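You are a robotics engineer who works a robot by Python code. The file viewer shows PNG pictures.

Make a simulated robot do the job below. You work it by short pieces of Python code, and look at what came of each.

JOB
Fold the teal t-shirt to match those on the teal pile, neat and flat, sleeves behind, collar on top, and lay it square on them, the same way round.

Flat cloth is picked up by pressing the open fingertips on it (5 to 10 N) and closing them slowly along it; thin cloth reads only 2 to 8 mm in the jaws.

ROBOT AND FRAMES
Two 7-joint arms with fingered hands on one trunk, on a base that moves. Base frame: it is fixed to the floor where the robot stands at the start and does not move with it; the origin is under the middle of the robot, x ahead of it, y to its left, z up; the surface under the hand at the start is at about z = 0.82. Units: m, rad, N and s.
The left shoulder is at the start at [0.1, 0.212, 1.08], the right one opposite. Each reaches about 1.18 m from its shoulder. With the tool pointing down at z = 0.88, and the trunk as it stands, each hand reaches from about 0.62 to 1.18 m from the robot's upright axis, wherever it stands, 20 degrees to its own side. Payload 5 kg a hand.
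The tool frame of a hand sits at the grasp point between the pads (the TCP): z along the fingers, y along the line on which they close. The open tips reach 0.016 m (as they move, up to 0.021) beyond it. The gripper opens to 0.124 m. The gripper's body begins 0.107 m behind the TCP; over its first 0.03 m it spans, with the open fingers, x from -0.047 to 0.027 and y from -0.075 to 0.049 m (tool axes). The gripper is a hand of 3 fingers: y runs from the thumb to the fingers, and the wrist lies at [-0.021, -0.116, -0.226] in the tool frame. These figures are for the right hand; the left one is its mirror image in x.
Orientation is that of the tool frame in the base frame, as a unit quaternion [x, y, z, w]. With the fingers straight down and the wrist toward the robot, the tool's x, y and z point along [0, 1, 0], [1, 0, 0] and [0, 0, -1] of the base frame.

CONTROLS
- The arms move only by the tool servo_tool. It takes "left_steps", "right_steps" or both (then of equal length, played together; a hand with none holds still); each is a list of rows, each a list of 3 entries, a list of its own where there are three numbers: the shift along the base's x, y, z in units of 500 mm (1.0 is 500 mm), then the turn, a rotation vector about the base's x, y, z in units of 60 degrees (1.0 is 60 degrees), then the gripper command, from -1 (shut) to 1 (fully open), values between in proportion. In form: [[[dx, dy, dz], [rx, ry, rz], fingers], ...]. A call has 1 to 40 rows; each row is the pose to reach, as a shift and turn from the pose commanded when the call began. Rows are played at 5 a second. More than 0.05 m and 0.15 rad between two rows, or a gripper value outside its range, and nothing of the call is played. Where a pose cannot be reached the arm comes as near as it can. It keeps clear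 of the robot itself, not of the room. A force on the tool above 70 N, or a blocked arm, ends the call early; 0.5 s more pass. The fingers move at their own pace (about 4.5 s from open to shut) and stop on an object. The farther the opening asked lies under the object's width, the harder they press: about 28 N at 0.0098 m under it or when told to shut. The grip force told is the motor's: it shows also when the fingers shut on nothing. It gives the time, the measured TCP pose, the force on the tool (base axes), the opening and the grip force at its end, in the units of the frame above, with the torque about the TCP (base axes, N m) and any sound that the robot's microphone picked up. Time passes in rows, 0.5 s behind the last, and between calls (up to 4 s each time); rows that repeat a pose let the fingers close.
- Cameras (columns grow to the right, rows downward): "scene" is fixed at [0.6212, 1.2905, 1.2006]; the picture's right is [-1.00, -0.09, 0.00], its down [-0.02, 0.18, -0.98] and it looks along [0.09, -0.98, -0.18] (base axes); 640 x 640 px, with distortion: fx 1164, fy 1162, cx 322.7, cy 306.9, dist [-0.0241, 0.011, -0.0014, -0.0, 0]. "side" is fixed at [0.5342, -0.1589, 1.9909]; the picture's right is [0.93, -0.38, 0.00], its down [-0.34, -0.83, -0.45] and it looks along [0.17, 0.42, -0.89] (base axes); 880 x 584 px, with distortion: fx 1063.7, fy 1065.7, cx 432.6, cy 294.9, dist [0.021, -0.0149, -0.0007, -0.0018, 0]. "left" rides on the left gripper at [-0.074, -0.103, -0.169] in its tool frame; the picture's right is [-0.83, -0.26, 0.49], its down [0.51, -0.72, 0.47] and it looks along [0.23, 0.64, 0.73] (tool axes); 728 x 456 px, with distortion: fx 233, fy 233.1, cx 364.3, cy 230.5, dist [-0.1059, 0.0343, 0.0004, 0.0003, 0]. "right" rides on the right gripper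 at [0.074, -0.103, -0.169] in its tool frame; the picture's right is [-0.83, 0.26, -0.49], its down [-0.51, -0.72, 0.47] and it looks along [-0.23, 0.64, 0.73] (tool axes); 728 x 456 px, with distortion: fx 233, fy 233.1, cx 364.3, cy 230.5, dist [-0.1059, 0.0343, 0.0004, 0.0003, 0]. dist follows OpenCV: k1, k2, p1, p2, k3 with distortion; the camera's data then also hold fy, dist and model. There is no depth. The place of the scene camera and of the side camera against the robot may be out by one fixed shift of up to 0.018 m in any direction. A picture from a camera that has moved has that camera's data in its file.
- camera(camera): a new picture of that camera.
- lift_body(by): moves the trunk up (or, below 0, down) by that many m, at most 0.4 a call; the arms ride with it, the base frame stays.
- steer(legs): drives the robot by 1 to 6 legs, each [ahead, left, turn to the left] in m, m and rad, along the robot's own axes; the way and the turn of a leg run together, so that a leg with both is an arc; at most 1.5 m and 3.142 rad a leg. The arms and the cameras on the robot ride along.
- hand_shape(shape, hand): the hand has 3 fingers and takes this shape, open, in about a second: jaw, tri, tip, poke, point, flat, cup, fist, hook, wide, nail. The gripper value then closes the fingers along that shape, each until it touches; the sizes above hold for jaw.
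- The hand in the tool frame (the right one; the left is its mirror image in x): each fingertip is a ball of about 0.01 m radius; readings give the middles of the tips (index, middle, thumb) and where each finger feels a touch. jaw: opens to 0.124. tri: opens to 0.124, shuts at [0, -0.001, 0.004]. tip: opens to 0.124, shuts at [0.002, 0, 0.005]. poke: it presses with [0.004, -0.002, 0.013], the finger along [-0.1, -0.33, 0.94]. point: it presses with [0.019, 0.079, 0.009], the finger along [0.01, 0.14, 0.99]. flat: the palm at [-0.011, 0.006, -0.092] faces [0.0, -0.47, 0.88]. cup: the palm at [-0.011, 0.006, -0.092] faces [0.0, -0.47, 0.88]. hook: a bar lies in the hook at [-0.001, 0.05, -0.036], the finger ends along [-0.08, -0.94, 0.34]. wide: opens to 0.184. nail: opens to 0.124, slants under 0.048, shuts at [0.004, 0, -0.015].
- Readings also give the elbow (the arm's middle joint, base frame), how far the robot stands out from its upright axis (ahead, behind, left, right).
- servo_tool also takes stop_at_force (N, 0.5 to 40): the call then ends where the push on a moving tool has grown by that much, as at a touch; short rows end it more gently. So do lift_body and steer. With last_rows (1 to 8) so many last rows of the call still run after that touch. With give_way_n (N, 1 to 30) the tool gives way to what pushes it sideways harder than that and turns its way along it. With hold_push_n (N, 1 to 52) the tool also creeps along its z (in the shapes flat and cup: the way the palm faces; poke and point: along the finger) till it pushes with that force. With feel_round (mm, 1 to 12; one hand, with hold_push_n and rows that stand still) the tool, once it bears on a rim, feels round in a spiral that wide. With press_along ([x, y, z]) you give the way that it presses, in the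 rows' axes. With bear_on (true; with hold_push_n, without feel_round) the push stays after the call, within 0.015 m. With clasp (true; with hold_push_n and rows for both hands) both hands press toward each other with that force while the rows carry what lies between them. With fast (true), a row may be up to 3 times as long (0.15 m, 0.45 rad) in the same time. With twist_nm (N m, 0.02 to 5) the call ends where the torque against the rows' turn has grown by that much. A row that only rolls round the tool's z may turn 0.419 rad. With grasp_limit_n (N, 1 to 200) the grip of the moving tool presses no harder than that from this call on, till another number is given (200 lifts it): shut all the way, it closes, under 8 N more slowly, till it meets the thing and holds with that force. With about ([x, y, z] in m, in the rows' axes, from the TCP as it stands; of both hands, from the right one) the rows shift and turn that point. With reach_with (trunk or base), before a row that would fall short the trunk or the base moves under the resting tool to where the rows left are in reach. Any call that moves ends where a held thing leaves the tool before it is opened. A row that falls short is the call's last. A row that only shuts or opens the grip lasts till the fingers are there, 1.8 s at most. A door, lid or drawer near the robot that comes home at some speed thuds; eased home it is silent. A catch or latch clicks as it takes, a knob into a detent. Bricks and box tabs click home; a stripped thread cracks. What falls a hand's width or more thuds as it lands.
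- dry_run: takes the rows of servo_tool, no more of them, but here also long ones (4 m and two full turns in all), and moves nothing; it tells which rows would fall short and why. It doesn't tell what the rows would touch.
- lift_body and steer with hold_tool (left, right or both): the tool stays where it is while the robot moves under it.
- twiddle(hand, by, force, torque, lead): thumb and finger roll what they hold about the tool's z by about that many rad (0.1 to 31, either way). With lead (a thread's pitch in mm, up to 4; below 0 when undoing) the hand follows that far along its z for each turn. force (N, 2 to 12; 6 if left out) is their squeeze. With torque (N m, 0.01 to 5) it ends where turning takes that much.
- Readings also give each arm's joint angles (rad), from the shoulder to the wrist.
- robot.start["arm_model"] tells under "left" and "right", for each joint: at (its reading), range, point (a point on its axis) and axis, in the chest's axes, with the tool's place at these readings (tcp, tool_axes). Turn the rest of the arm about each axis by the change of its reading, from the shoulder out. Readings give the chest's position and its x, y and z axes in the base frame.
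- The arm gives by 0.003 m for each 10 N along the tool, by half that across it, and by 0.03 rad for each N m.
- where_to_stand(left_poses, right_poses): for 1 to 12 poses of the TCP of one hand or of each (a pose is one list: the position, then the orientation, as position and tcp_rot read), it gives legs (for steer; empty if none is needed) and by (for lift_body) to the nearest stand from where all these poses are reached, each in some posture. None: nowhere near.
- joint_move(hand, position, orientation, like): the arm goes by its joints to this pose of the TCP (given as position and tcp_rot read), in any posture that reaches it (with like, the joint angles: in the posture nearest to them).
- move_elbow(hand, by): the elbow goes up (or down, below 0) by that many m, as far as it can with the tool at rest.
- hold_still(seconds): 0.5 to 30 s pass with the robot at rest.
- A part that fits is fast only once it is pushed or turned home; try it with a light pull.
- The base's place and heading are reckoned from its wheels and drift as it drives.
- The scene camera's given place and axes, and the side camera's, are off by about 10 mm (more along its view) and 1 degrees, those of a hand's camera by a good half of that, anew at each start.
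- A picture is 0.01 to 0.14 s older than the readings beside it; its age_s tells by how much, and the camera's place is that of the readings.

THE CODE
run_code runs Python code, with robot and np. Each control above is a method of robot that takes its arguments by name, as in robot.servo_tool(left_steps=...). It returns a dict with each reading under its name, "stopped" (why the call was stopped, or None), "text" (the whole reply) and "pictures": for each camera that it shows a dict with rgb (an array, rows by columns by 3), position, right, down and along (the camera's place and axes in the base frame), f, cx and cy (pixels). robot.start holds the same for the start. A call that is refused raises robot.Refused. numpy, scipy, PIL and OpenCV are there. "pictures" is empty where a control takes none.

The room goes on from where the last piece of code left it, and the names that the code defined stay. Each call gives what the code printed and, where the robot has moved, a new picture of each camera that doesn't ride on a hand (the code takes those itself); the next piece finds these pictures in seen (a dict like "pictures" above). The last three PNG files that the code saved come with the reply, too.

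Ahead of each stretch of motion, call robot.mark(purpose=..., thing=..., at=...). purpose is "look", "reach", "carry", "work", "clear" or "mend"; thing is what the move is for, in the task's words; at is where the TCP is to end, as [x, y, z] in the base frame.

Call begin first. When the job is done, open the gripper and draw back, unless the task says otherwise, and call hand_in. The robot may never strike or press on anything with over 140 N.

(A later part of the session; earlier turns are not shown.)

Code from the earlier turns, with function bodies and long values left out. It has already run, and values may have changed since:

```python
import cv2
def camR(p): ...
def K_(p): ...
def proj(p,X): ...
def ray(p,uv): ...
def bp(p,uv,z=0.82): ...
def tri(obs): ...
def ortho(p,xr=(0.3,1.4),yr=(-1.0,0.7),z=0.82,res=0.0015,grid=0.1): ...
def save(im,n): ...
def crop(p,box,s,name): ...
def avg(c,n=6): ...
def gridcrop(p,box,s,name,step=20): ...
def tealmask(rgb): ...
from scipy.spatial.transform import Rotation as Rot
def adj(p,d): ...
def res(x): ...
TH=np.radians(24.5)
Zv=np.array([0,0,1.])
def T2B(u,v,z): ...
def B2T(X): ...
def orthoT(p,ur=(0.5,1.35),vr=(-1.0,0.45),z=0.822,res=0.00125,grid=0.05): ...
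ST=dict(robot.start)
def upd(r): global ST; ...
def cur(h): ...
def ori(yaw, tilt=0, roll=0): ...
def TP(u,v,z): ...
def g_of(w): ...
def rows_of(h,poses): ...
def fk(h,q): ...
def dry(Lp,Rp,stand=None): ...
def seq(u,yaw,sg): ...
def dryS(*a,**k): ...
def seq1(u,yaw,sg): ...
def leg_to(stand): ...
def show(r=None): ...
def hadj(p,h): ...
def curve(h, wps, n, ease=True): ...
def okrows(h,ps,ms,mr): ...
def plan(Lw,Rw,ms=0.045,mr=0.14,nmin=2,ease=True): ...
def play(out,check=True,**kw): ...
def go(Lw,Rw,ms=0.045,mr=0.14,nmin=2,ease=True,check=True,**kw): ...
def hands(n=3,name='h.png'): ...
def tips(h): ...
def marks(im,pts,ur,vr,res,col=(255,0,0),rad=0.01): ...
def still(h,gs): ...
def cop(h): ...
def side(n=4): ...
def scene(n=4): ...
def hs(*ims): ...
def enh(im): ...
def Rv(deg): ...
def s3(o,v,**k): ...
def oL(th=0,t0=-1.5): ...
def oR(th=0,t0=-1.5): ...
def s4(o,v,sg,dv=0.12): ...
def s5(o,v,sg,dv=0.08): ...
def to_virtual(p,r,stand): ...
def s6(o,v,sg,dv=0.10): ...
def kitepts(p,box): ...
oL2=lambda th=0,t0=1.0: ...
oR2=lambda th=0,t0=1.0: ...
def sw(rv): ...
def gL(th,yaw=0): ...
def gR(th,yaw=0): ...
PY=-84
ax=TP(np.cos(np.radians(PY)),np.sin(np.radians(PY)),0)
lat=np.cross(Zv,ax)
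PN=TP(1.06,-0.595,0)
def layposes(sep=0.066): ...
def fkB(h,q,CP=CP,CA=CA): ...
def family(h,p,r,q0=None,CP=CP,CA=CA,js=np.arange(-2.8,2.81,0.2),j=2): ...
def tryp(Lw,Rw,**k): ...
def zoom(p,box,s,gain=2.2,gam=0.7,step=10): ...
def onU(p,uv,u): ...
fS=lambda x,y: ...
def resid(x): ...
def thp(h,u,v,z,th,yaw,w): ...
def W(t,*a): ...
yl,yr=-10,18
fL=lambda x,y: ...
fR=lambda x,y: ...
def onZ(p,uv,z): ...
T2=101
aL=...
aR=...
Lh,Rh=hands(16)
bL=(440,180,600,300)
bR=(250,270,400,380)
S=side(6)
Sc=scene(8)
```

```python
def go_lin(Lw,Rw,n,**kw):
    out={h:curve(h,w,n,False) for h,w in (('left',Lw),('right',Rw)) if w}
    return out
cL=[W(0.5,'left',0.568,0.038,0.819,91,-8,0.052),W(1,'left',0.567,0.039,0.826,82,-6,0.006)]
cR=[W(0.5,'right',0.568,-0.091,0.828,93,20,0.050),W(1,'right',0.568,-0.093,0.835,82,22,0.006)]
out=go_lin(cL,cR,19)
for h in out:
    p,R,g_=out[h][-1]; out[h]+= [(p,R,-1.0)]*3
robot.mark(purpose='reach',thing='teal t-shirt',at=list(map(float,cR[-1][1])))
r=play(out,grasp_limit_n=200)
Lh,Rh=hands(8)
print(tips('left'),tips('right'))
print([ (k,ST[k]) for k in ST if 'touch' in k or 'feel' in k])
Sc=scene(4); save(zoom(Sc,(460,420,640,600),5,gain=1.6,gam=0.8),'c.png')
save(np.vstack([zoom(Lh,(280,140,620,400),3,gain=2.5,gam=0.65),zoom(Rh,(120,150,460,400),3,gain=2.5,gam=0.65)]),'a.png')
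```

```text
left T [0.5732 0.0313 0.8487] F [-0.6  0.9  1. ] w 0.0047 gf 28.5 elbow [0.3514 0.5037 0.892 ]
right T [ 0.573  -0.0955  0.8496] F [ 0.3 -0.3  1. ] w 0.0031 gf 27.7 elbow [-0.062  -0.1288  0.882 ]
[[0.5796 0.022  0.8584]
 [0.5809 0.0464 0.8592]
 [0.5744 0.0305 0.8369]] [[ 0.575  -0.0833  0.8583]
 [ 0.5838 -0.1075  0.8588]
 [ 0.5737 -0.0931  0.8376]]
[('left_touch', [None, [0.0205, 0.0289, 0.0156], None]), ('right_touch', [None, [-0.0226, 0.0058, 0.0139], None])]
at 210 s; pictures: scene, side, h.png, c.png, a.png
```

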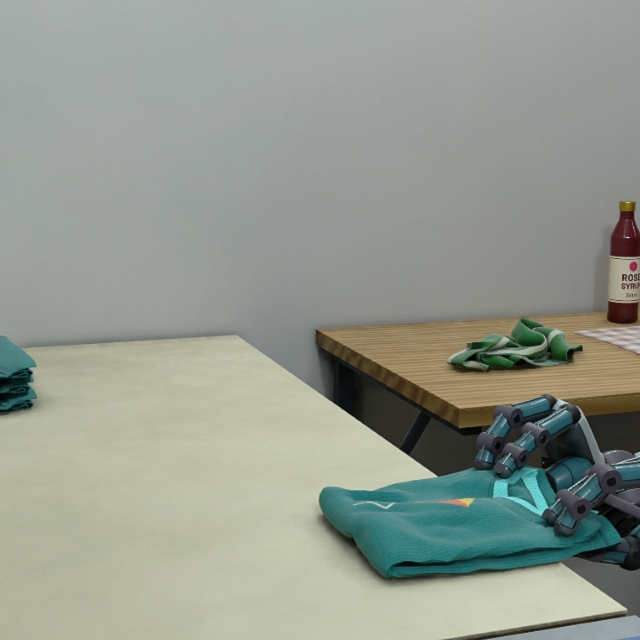

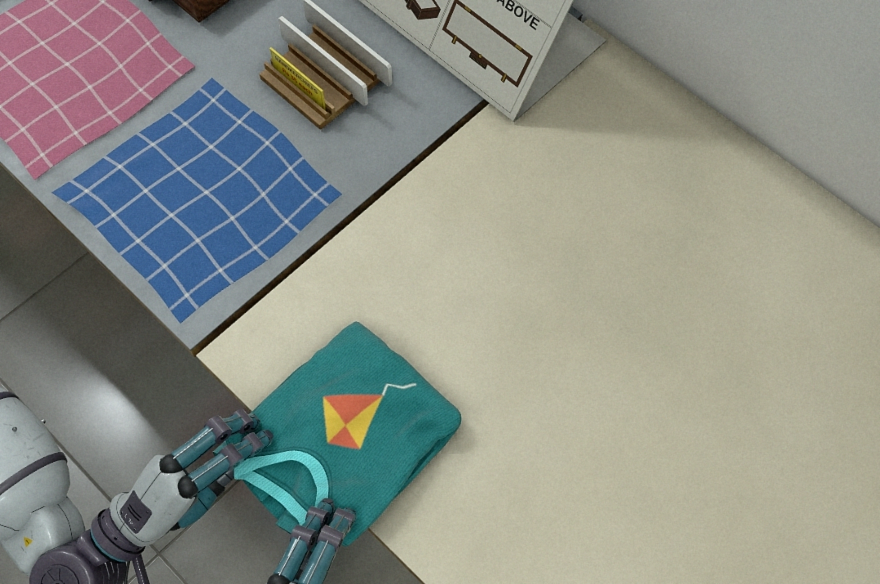

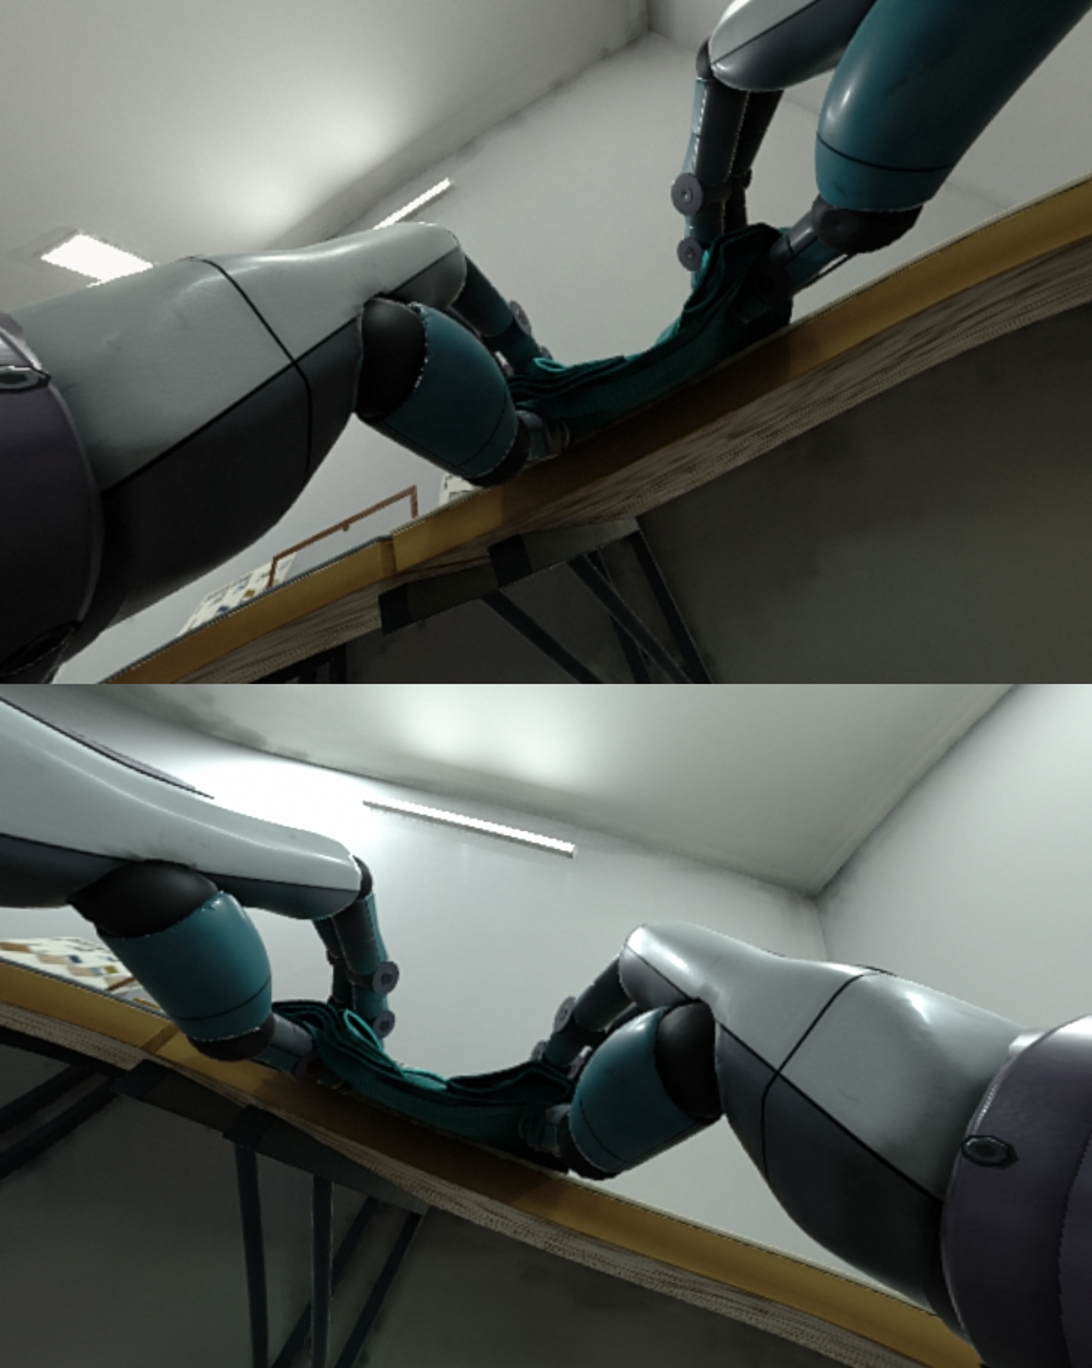

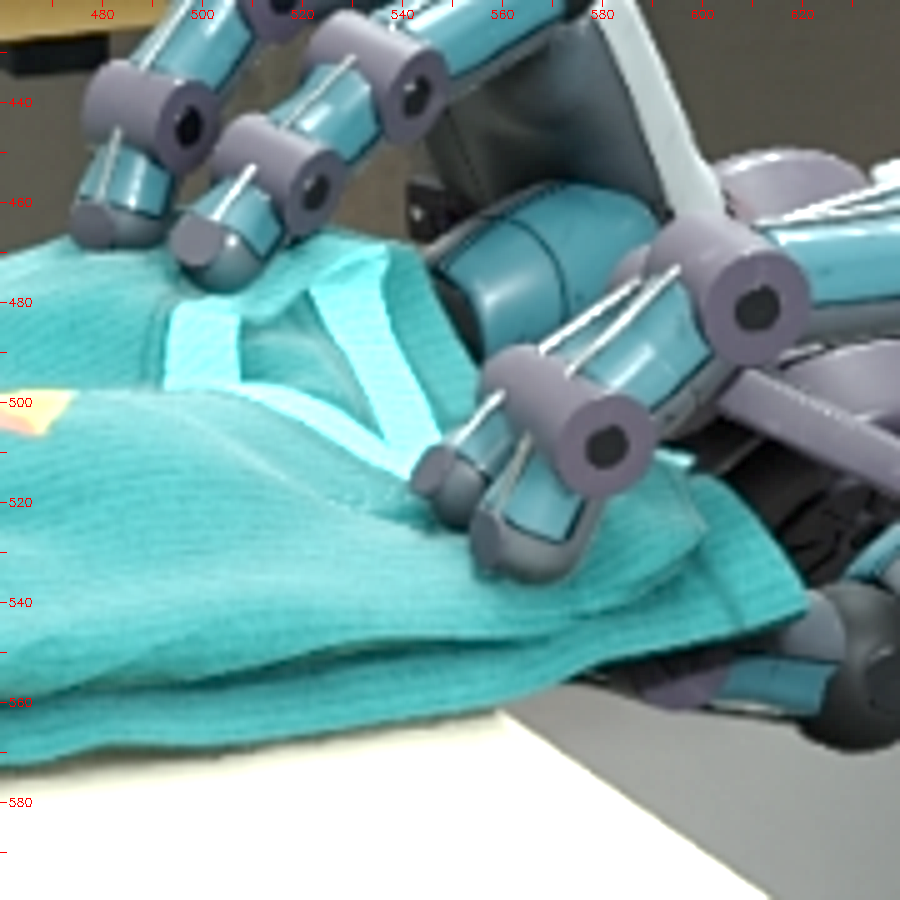

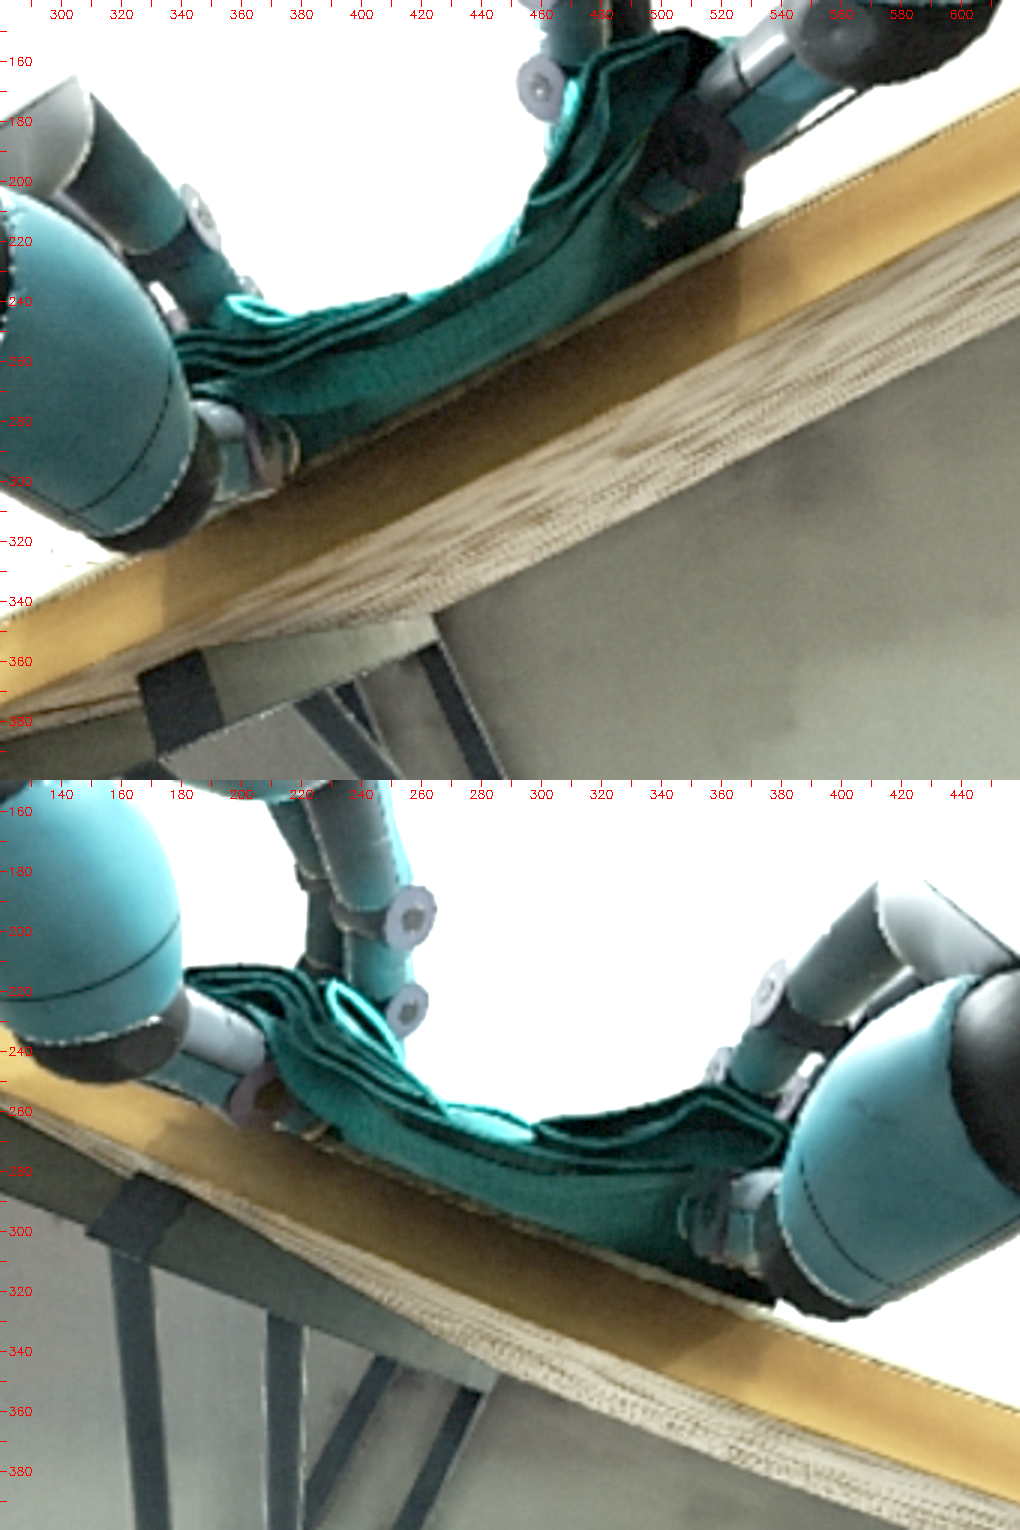

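```python
YL,YR,HS=-6,22,0.0648
def two(M,psi,th,g=-1,hs_=None,dzl=0.003):
    a=TH+np.radians(psi); l=np.array([-np.sin(a),np.cos(a),0]); s_=HS if hs_ is None else hs_
    return (M+l*s_+Zv*dzl,ori(psi+YL,th),g),(M-l*s_,ori(psi+YR,th),g)
def wps(lst):
    L=[];R=[]
    for t,M,psi,th,*g_ in lst:
        a,b=two(M,psi,th,*g_); L.append((t,*a)); R.append((t,*b))
    return L,R
A_=[(0.27,TP(0.598,-0.032,0.93),0,62),(0.5,TP(0.67,-0.03,1.0),0,43),(0.72,TP(0.76,-0.005,1.06),-3,28),(1,TP(0.85,0.075,1.125),-15,18)]
LA,RA=wps(A_)
print(tryp(LA,RA))
x,y,hd=ST['robot x, y, heading']
def from_virtual(p,r,stand):
    u0,v0,psi=stand; Rz=Rot.from_euler('z',TH+np.radians(psi)-hd)
    return Rz.apply(p-np.array([x,y,0]))+TP(u0,v0,0), Rz*r
for stand in ((0.28,-0.10,-52),(0.30,-0.11,-52),(0.30,-0.12,-48),(0.27,-0.10,-50)):
    Lp=[(*from_virtual(w[1],w[2],stand),-1) for w in LA]; Rp=[(*from_virtual(w[1],w[2],stand),-1) for w in RA]
    print(stand,'after steer',B2T((Lp[-1][0]+Rp[-1][0])/2),np.round(leg_to(stand),3))
    for s_,z,th in ((0.2,1.12,30),(0.24,1.085,35),(0.14,1.0,46),(0.037,0.905,55),(-0.04,0.91,55)):
        a,b=two(PN+ax*s_+Zv*z,PY,th); Lp.append(a); Rp.append(b)
    print(dryS(Lp,Rp,stand)[:400])
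print(PN,B2T(PN),B2T(ax),B2T(lat))
```

```text
(15, 'every row is in reach')
(0.28, -0.1, -52) after steer [ 0.8325 -0.7127  1.1265] [ 0.401 -0.164 -0.615]
left hand would fall short: row 6 (row 6: the arm is stretched; short by 0.006 m and 0.017 rad; another posture of the arm reaches the last pose; with reach_with the robot looks for a place from which the rows are in reach)
(0.3, -0.11, -52) after steer [ 0.8525 -0.7227  1.1265] [ 0.424 -0.161 -0.615]
every row is in reach
(0.3, -0.12, -48) after steer [ 0.8939 -0.6927  1.1265] [ 0.422 -0.184 -0.545]
every row is in reach
(0.27, -0.1, -50) after steer [ 0.8436 -0.693   1.1265] [ 0.389 -0.177 -0.58 ]
left hand would fall short: row 6 (row 6: the arm is stretched; short by 0.033 m and 0.07 rad; another posture of the arm reaches the last pose; with reach_with the robot looks for a place from which the rows are in reach)
[ 1.2113 -0.1019  0.    ] [ 1.06  -0.595  0.   ] [ 0.1045 -0.9945  0.    ] [ 0.9945  0.1045 -0.    ]
at 210 s; pictures: scene, side
```

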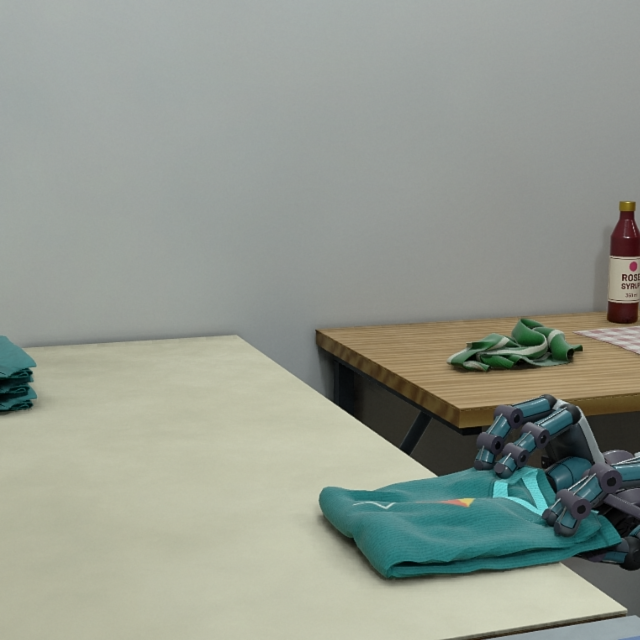

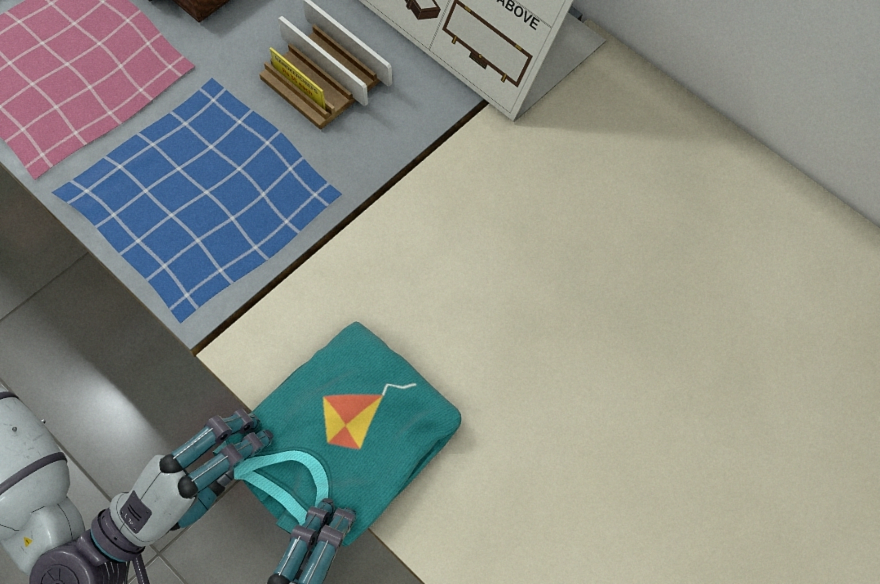

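```python
import io,contextlib
for stand in ((0.30,-0.135,-54),(0.30,-0.13,-50),(0.31,-0.13,-57)):
    Lp=[(*from_virtual(w[1],w[2],stand),-1) for w in LA]; Rp=[(*from_virtual(w[1],w[2],stand),-1) for w in RA]
    print(stand,'after steer',B2T((Lp[-1][0]+Rp[-1][0])/2),np.round(leg_to(stand),3))
    for s_,z,th in ((0.2,1.12,30),(0.27,1.085,35),(0.14,1.0,46),(0.037,0.905,55),(-0.04,0.91,55)):
        a,b=two(PN+ax*s_+Zv*z,PY,th); Lp.append(a); Rp.append(b)
    print(dryS(Lp,Rp,stand)[:300])
stand=(0.30,-0.13,-52)
ims=[]
for h,cam,w in (('left',Lh,LA[-1]),('right',Rh,RA[-1])):
    p0,r0=cur(h); p1,r1=from_virtual(w[1],w[2],stand); dR=r1*r0.inv()
    c=dict(cam); c['position']=p1+dR.apply(cam['position']-p0)
    for k in ('right','down','along'): c[k]=dR.apply(cam[k])
    a=cam['rgb'].copy()
    pile=np.array([PN+ax*s_+lat*l_+Zv*0.88 for s_,l_ in ((0,-.095),(0,.095),(.235,.095),(.235,-.095))])
    pl=from_virtual(LA[-1][1],LA[-1][2],stand)[0]; pr=from_virtual(RA[-1][1],RA[-1][2],stand)[0]; d=(pl-pr)/np.linalg.norm(pl-pr)
    pk=np.array([pl+d*0.03,pr-d*0.03,pr-d*0.03-Zv*0.2,pl+d*0.03-Zv*0.2])
    for P_,col in ((pile,(255,0,0)),(pk,(255,255,0))):
        q=proj(c,P_); cv2.polylines(a,[np.round(q).astype(np.int32)],True,col,2)
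    ims.append(a)
save(np.vstack(ims),'a.png')
```

```text
(0.3, -0.135, -54) after steer [ 0.8308 -0.7666  1.1265] [ 0.442 -0.175 -0.65 ]
every row is in reach
(0.3, -0.13, -50) after steer [ 0.8736 -0.723   1.1265] [ 0.432 -0.185 -0.58 ]
every row is in reach
(0.31, -0.13, -57) after steer [ 0.807  -0.7885  1.1265] [ 0.453 -0.153 -0.702]
every row is in reach
at 210 s; pictures: scene, side, a.png
```

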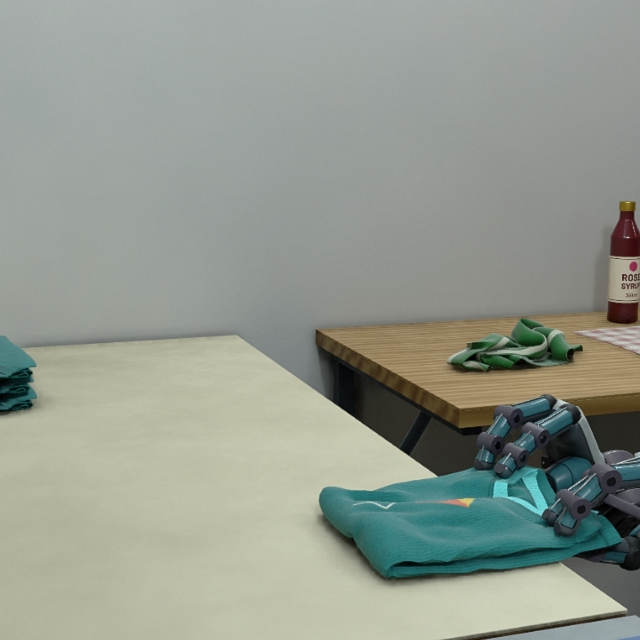

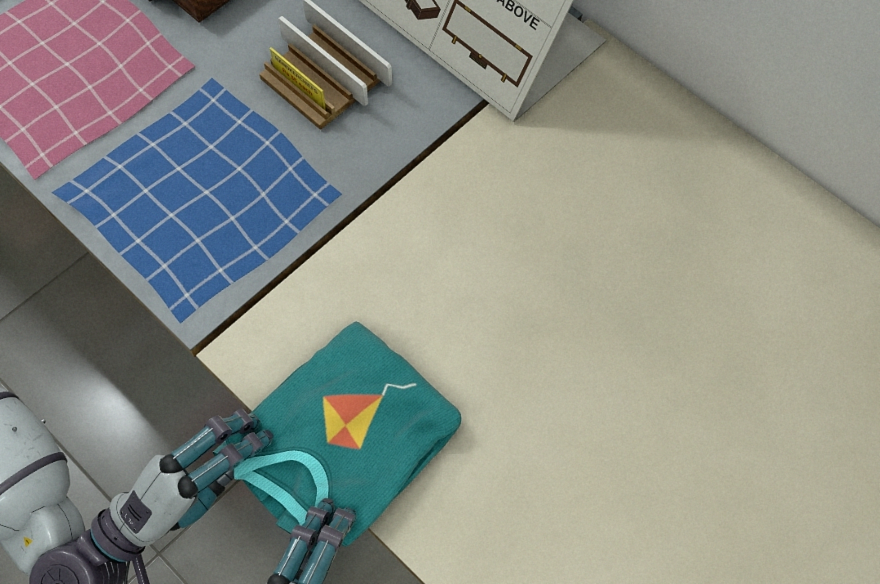

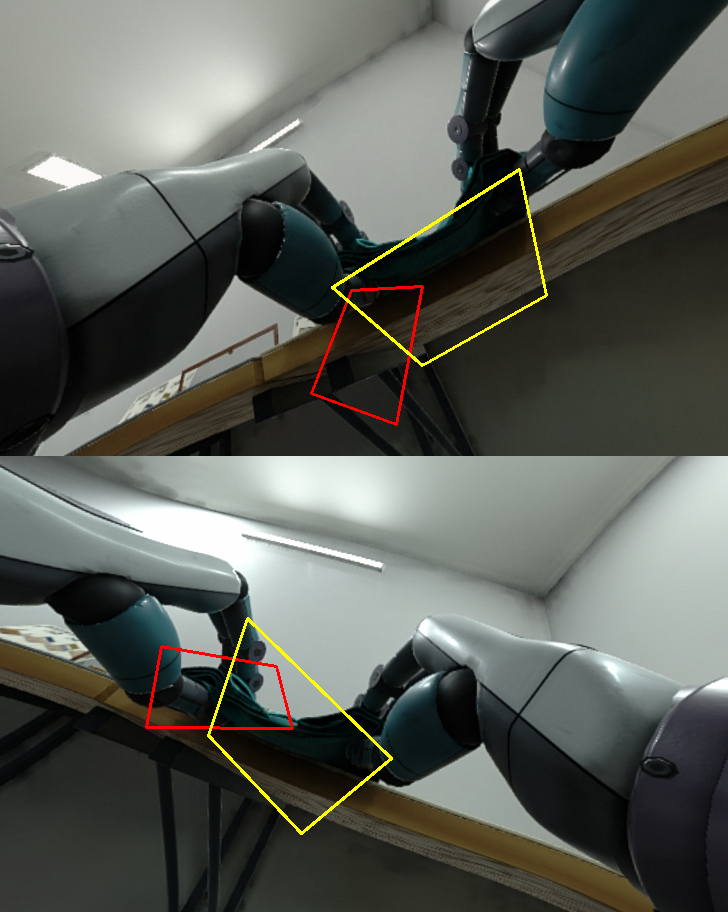

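```python
A_=[(0.27,TP(0.598,-0.032,0.93),0,62),(0.5,TP(0.67,-0.03,1.0),0,43),(0.72,TP(0.76,-0.005,1.06),-6,27),(1,TP(0.85,0.07,1.125),-22,14)]
LA,RA=wps(A_)
stand=(0.30,-0.13,-51)
robot.mark(purpose='carry',thing='teal t-shirt',at=list(map(float,RA[-1][1])))
r=go(LA,RA,nmin=21)
if r is not None:
    P1=r['pictures']; print(list(P1))
    wl,wr=ST['left_gripper_width'],ST['right_gripper_width']
    if not r['stopped'] and min(wl,wr)>0.001 and min(B2T(np.array(ST[h+'_elbow']))[2] for h in ('left','right'))>0.98:
        robot.mark(purpose='carry',thing='teal t-shirt',at=list(map(float,from_virtual(RA[-1][1],RA[-1][2],stand)[0])))
        r2=upd(robot.steer(legs=[leg_to(stand)])); show(r2); print(ST['robot x, y, heading'])
    Lh,Rh=hands(2)
    if 'scene' in P1: save(P1['scene']['rgb'],'a.png')
```

```text
rows 21
left T [0.8744 0.13   1.1285] F [-0.1 -0.3 -0.6] w 0.0032 gf 28.1 elbow [0.5453 0.5406 1.0722]
right T [0.8259 0.0099 1.1257] F [0.6 0.6 0.5] w 0.002 gf 28.0 elbow [ 0.3398 -0.3031  1.22  ]
[]
left T [ 0.8971 -0.7132  1.1285] F [-0.3 -0.1 -0.6] w 0.0031 gf 28.0 elbow [ 0.8639 -0.1881  1.0719]
right T [ 0.7885 -0.7833  1.1254] F [0.4 0.5 0.6] w 0.002 gf 28.2 elbow [ 0.2108 -0.7598  1.219 ]
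[0.3175, 0.0045, -0.486]
at 220 s; pictures: scene, side, h.png
```

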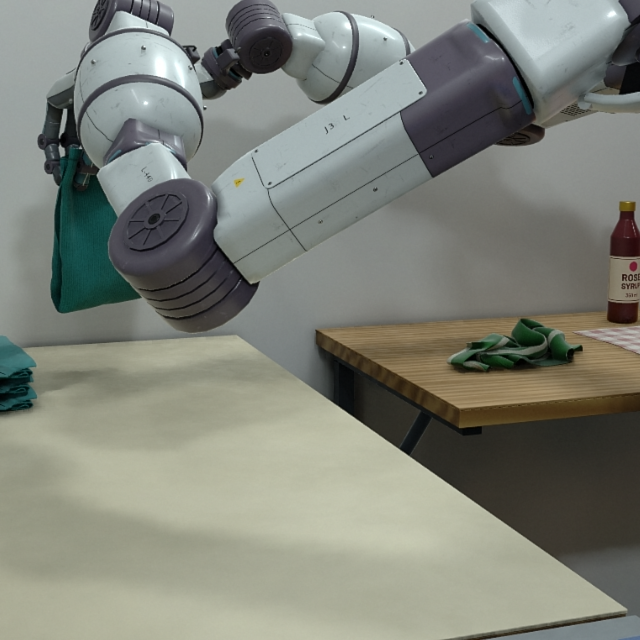

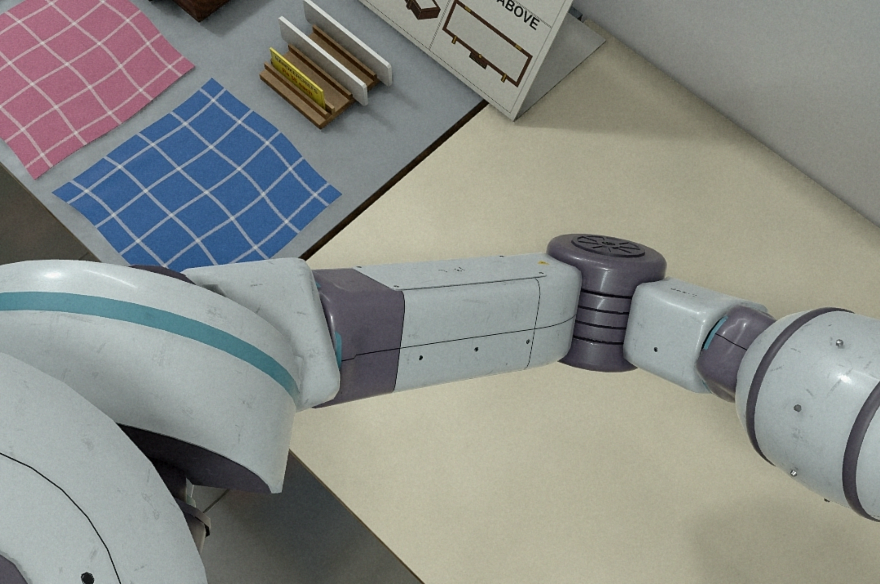

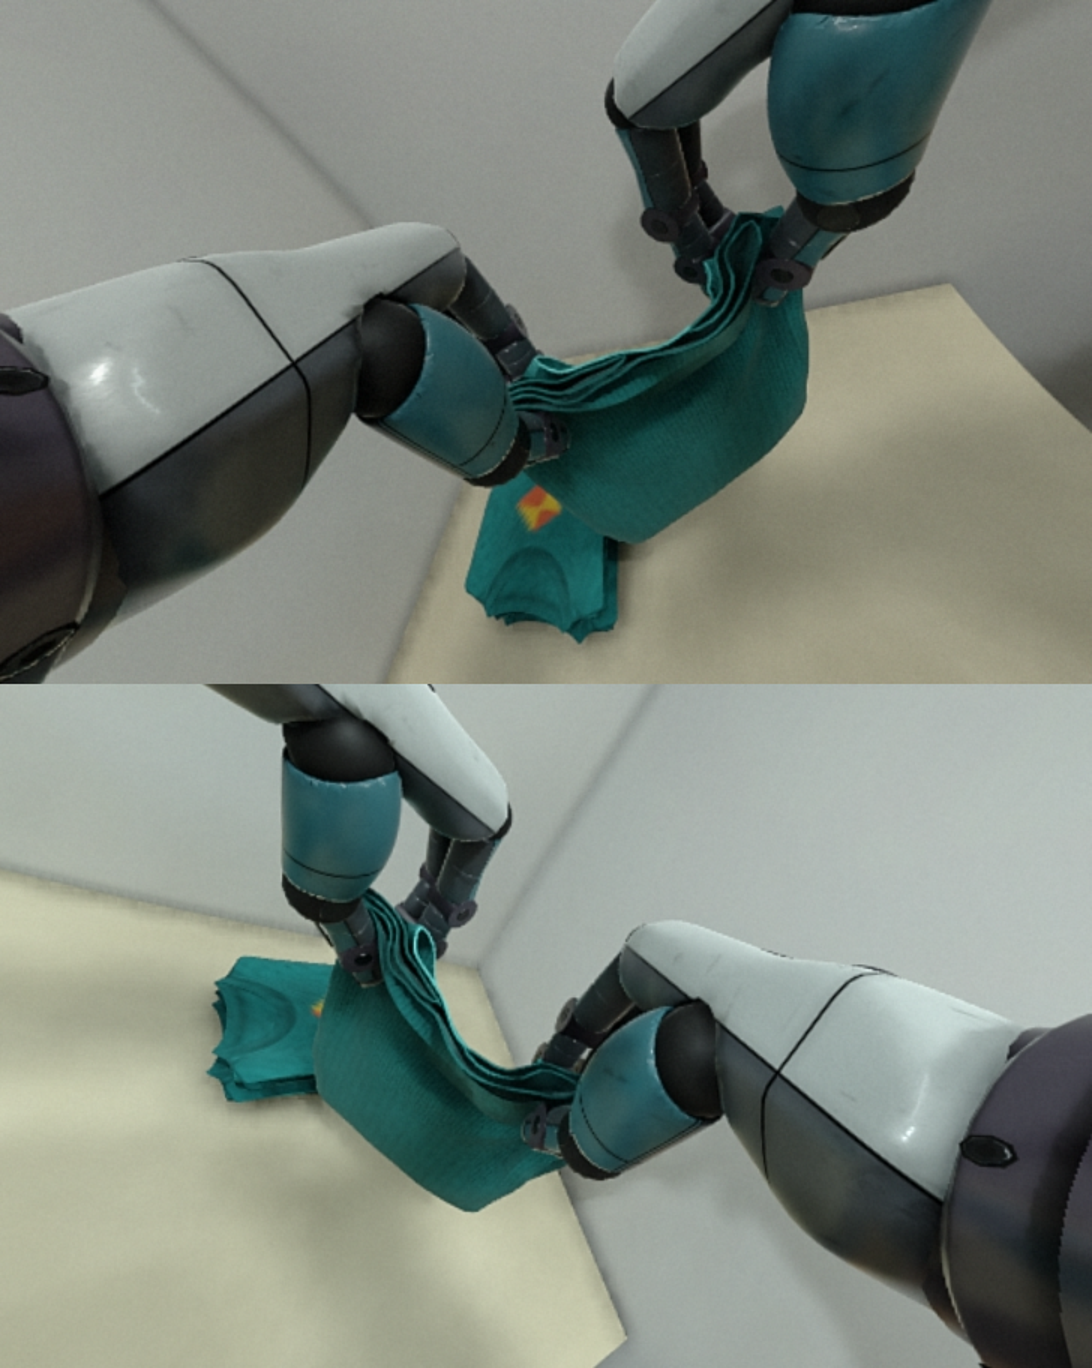

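```python
Lh,Rh=hands(4,name='h.png')
def om(p):
    a=orthoT(p,(0.92,1.24),(-0.90,-0.50),z=0.878,res=0.0005,grid=0.05)
    a=(np.clip(a/255*1.5,0,1)**0.8*255).astype(np.uint8).copy()
    P_=[PN+ax*s_+lat*l_ for s_,l_ in ((0,-.052),(0,.052))]+[TP(0.992,-0.831,0),TP(1.177,-0.8185,0)]
    for X in P_:
        t=B2T(X); cv2.circle(a,(int((-0.50-t[1])/0.0005),int((1.24-t[0])/0.0005)),4,(255,0,0),-1)
    return a
save(np.vstack([om(Lh),om(Rh)]),'a.png')
bL=(290,290,450,440); bR=(110,160,270,300)
save(np.vstack([zoom(Lh,bL,6,gain=1.8,gam=0.8),zoom(Rh,bR,6,gain=1.8,gam=0.8)]),'b.png')
print(B2T(Lh['position']),B2T(Rh['position']))
```

```text
[ 0.7713 -0.616   1.2621] [ 0.7162 -0.6446  1.2637]
at 220 s; pictures: h.png, a.png, b.png
```

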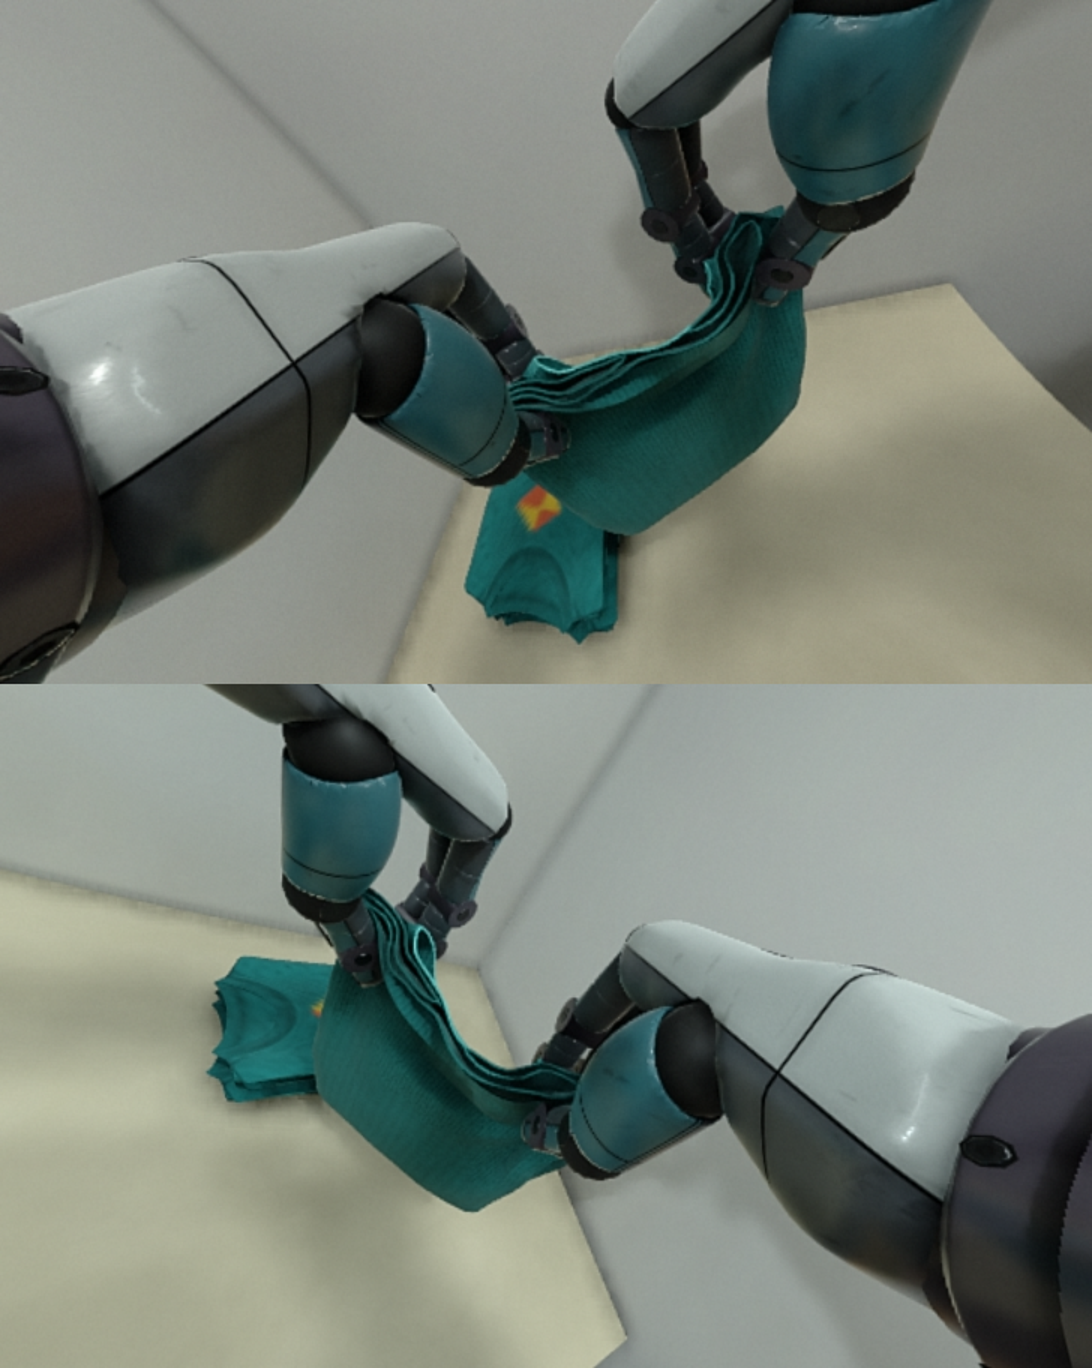

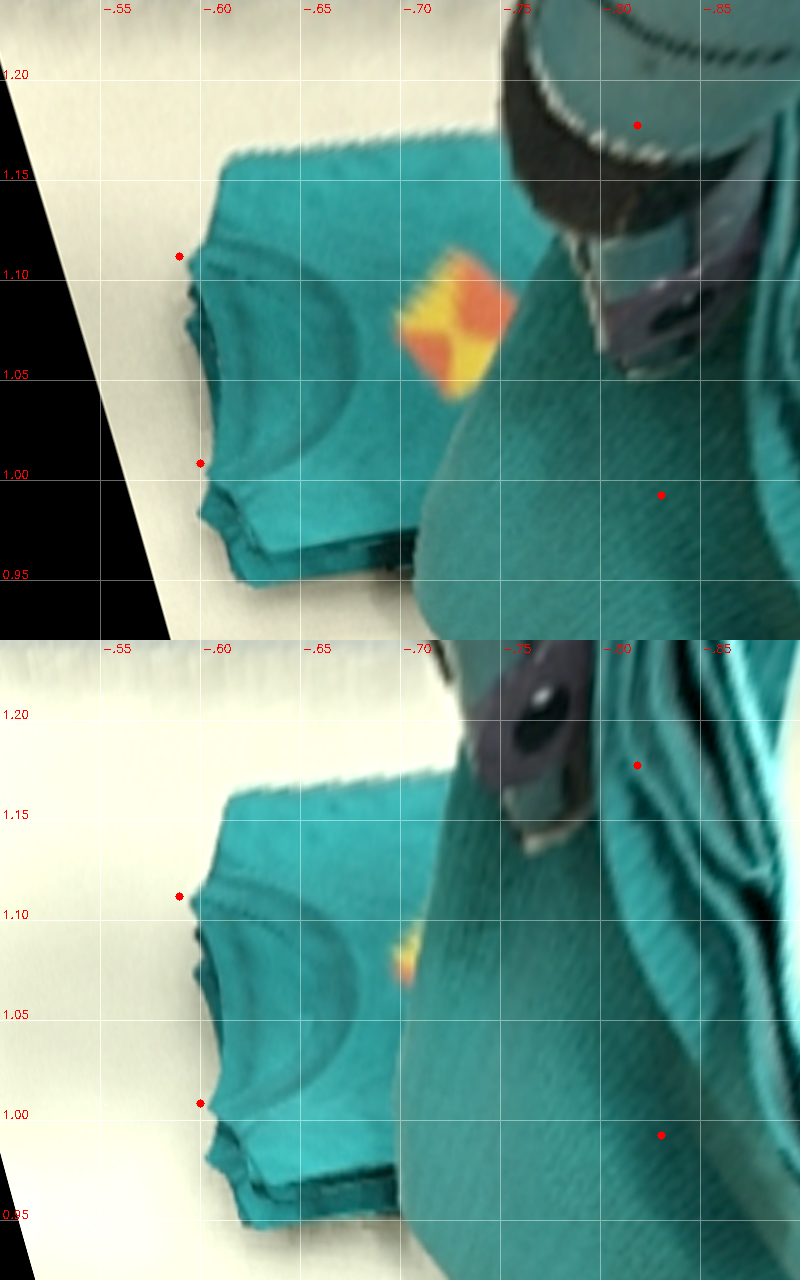

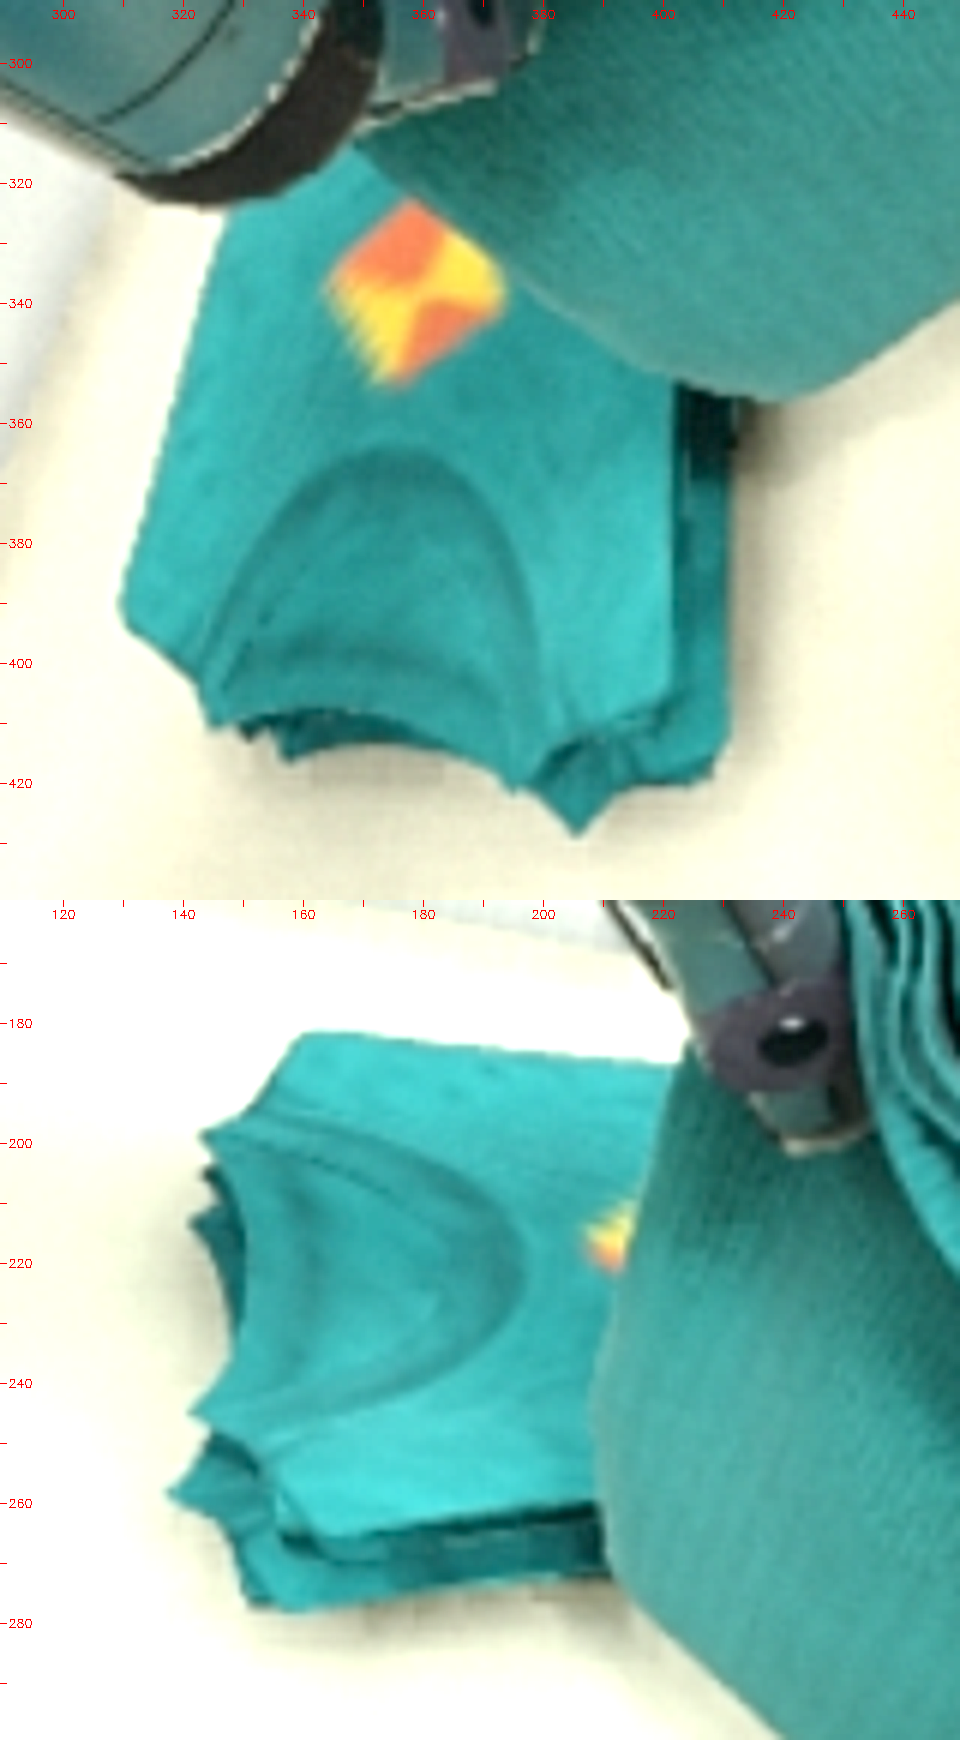

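```python
PY=-83.7; PN=TP(1.062,-0.598,0)
a_=TH+np.radians(PY); ax=np.array([np.cos(a_),np.sin(a_),0]); lat=np.array([-np.sin(a_),np.cos(a_),0])
def PP(s_,z,l_=0): return PN+ax*s_+lat*l_+Zv*z
def two(M,psi,th,g=-1,hs_=None,dzl=0.005):
    a=TH+np.radians(psi); l=np.array([-np.sin(a),np.cos(a),0]); s_=HS if hs_ is None else hs_
    return (M+l*s_+Zv*dzl,ori(psi+YL,th),g),(M-l*s_,ori(psi+YR,th),g)
HS=0.0656
M0=(cur('left')[0]+cur('right')[0])/2
LC,RC=wps([(0.5,(M0+PP(0.222,1.125))/2,-71,20),(1,PP(0.222,1.103),PY,26)])
LD,RD=wps([(0.12,PP(0.219,1.082),PY,28),(0.24,PP(0.2,1.063),PY,31),(0.38,PP(0.168,1.047),PY,35),(0.54,PP(0.125,1.022),PY,41),(0.7,PP(0.083,0.985),PY,47),(0.85,PP(0.055,0.945),PY,52),(1,PP(0.038,0.906),PY,55)])
print(dryS([w[1:] for w in LC+LD],[w[1:] for w in RC+RD]))
robot.mark(purpose='carry',thing='teal t-shirt',at=list(map(float,RC[-1][1])))
r=go(LC,RC,nmin=17)
Lh,Rh=hands(2)
```

```text
every row is in reach
rows 17
left T [ 1.1504 -0.8119  1.1079] F [-1.1  0.4 -0.7] w 0.0029 gf 27.6 elbow [ 0.8717 -0.2884  1.191 ]
right T [ 1.021  -0.8262  1.103 ] F [1.7 0.  0.6] w 0.002 gf 27.4 elbow [ 0.4633 -0.6451  1.222 ]
at 225 s; pictures: scene, side, h.png
```

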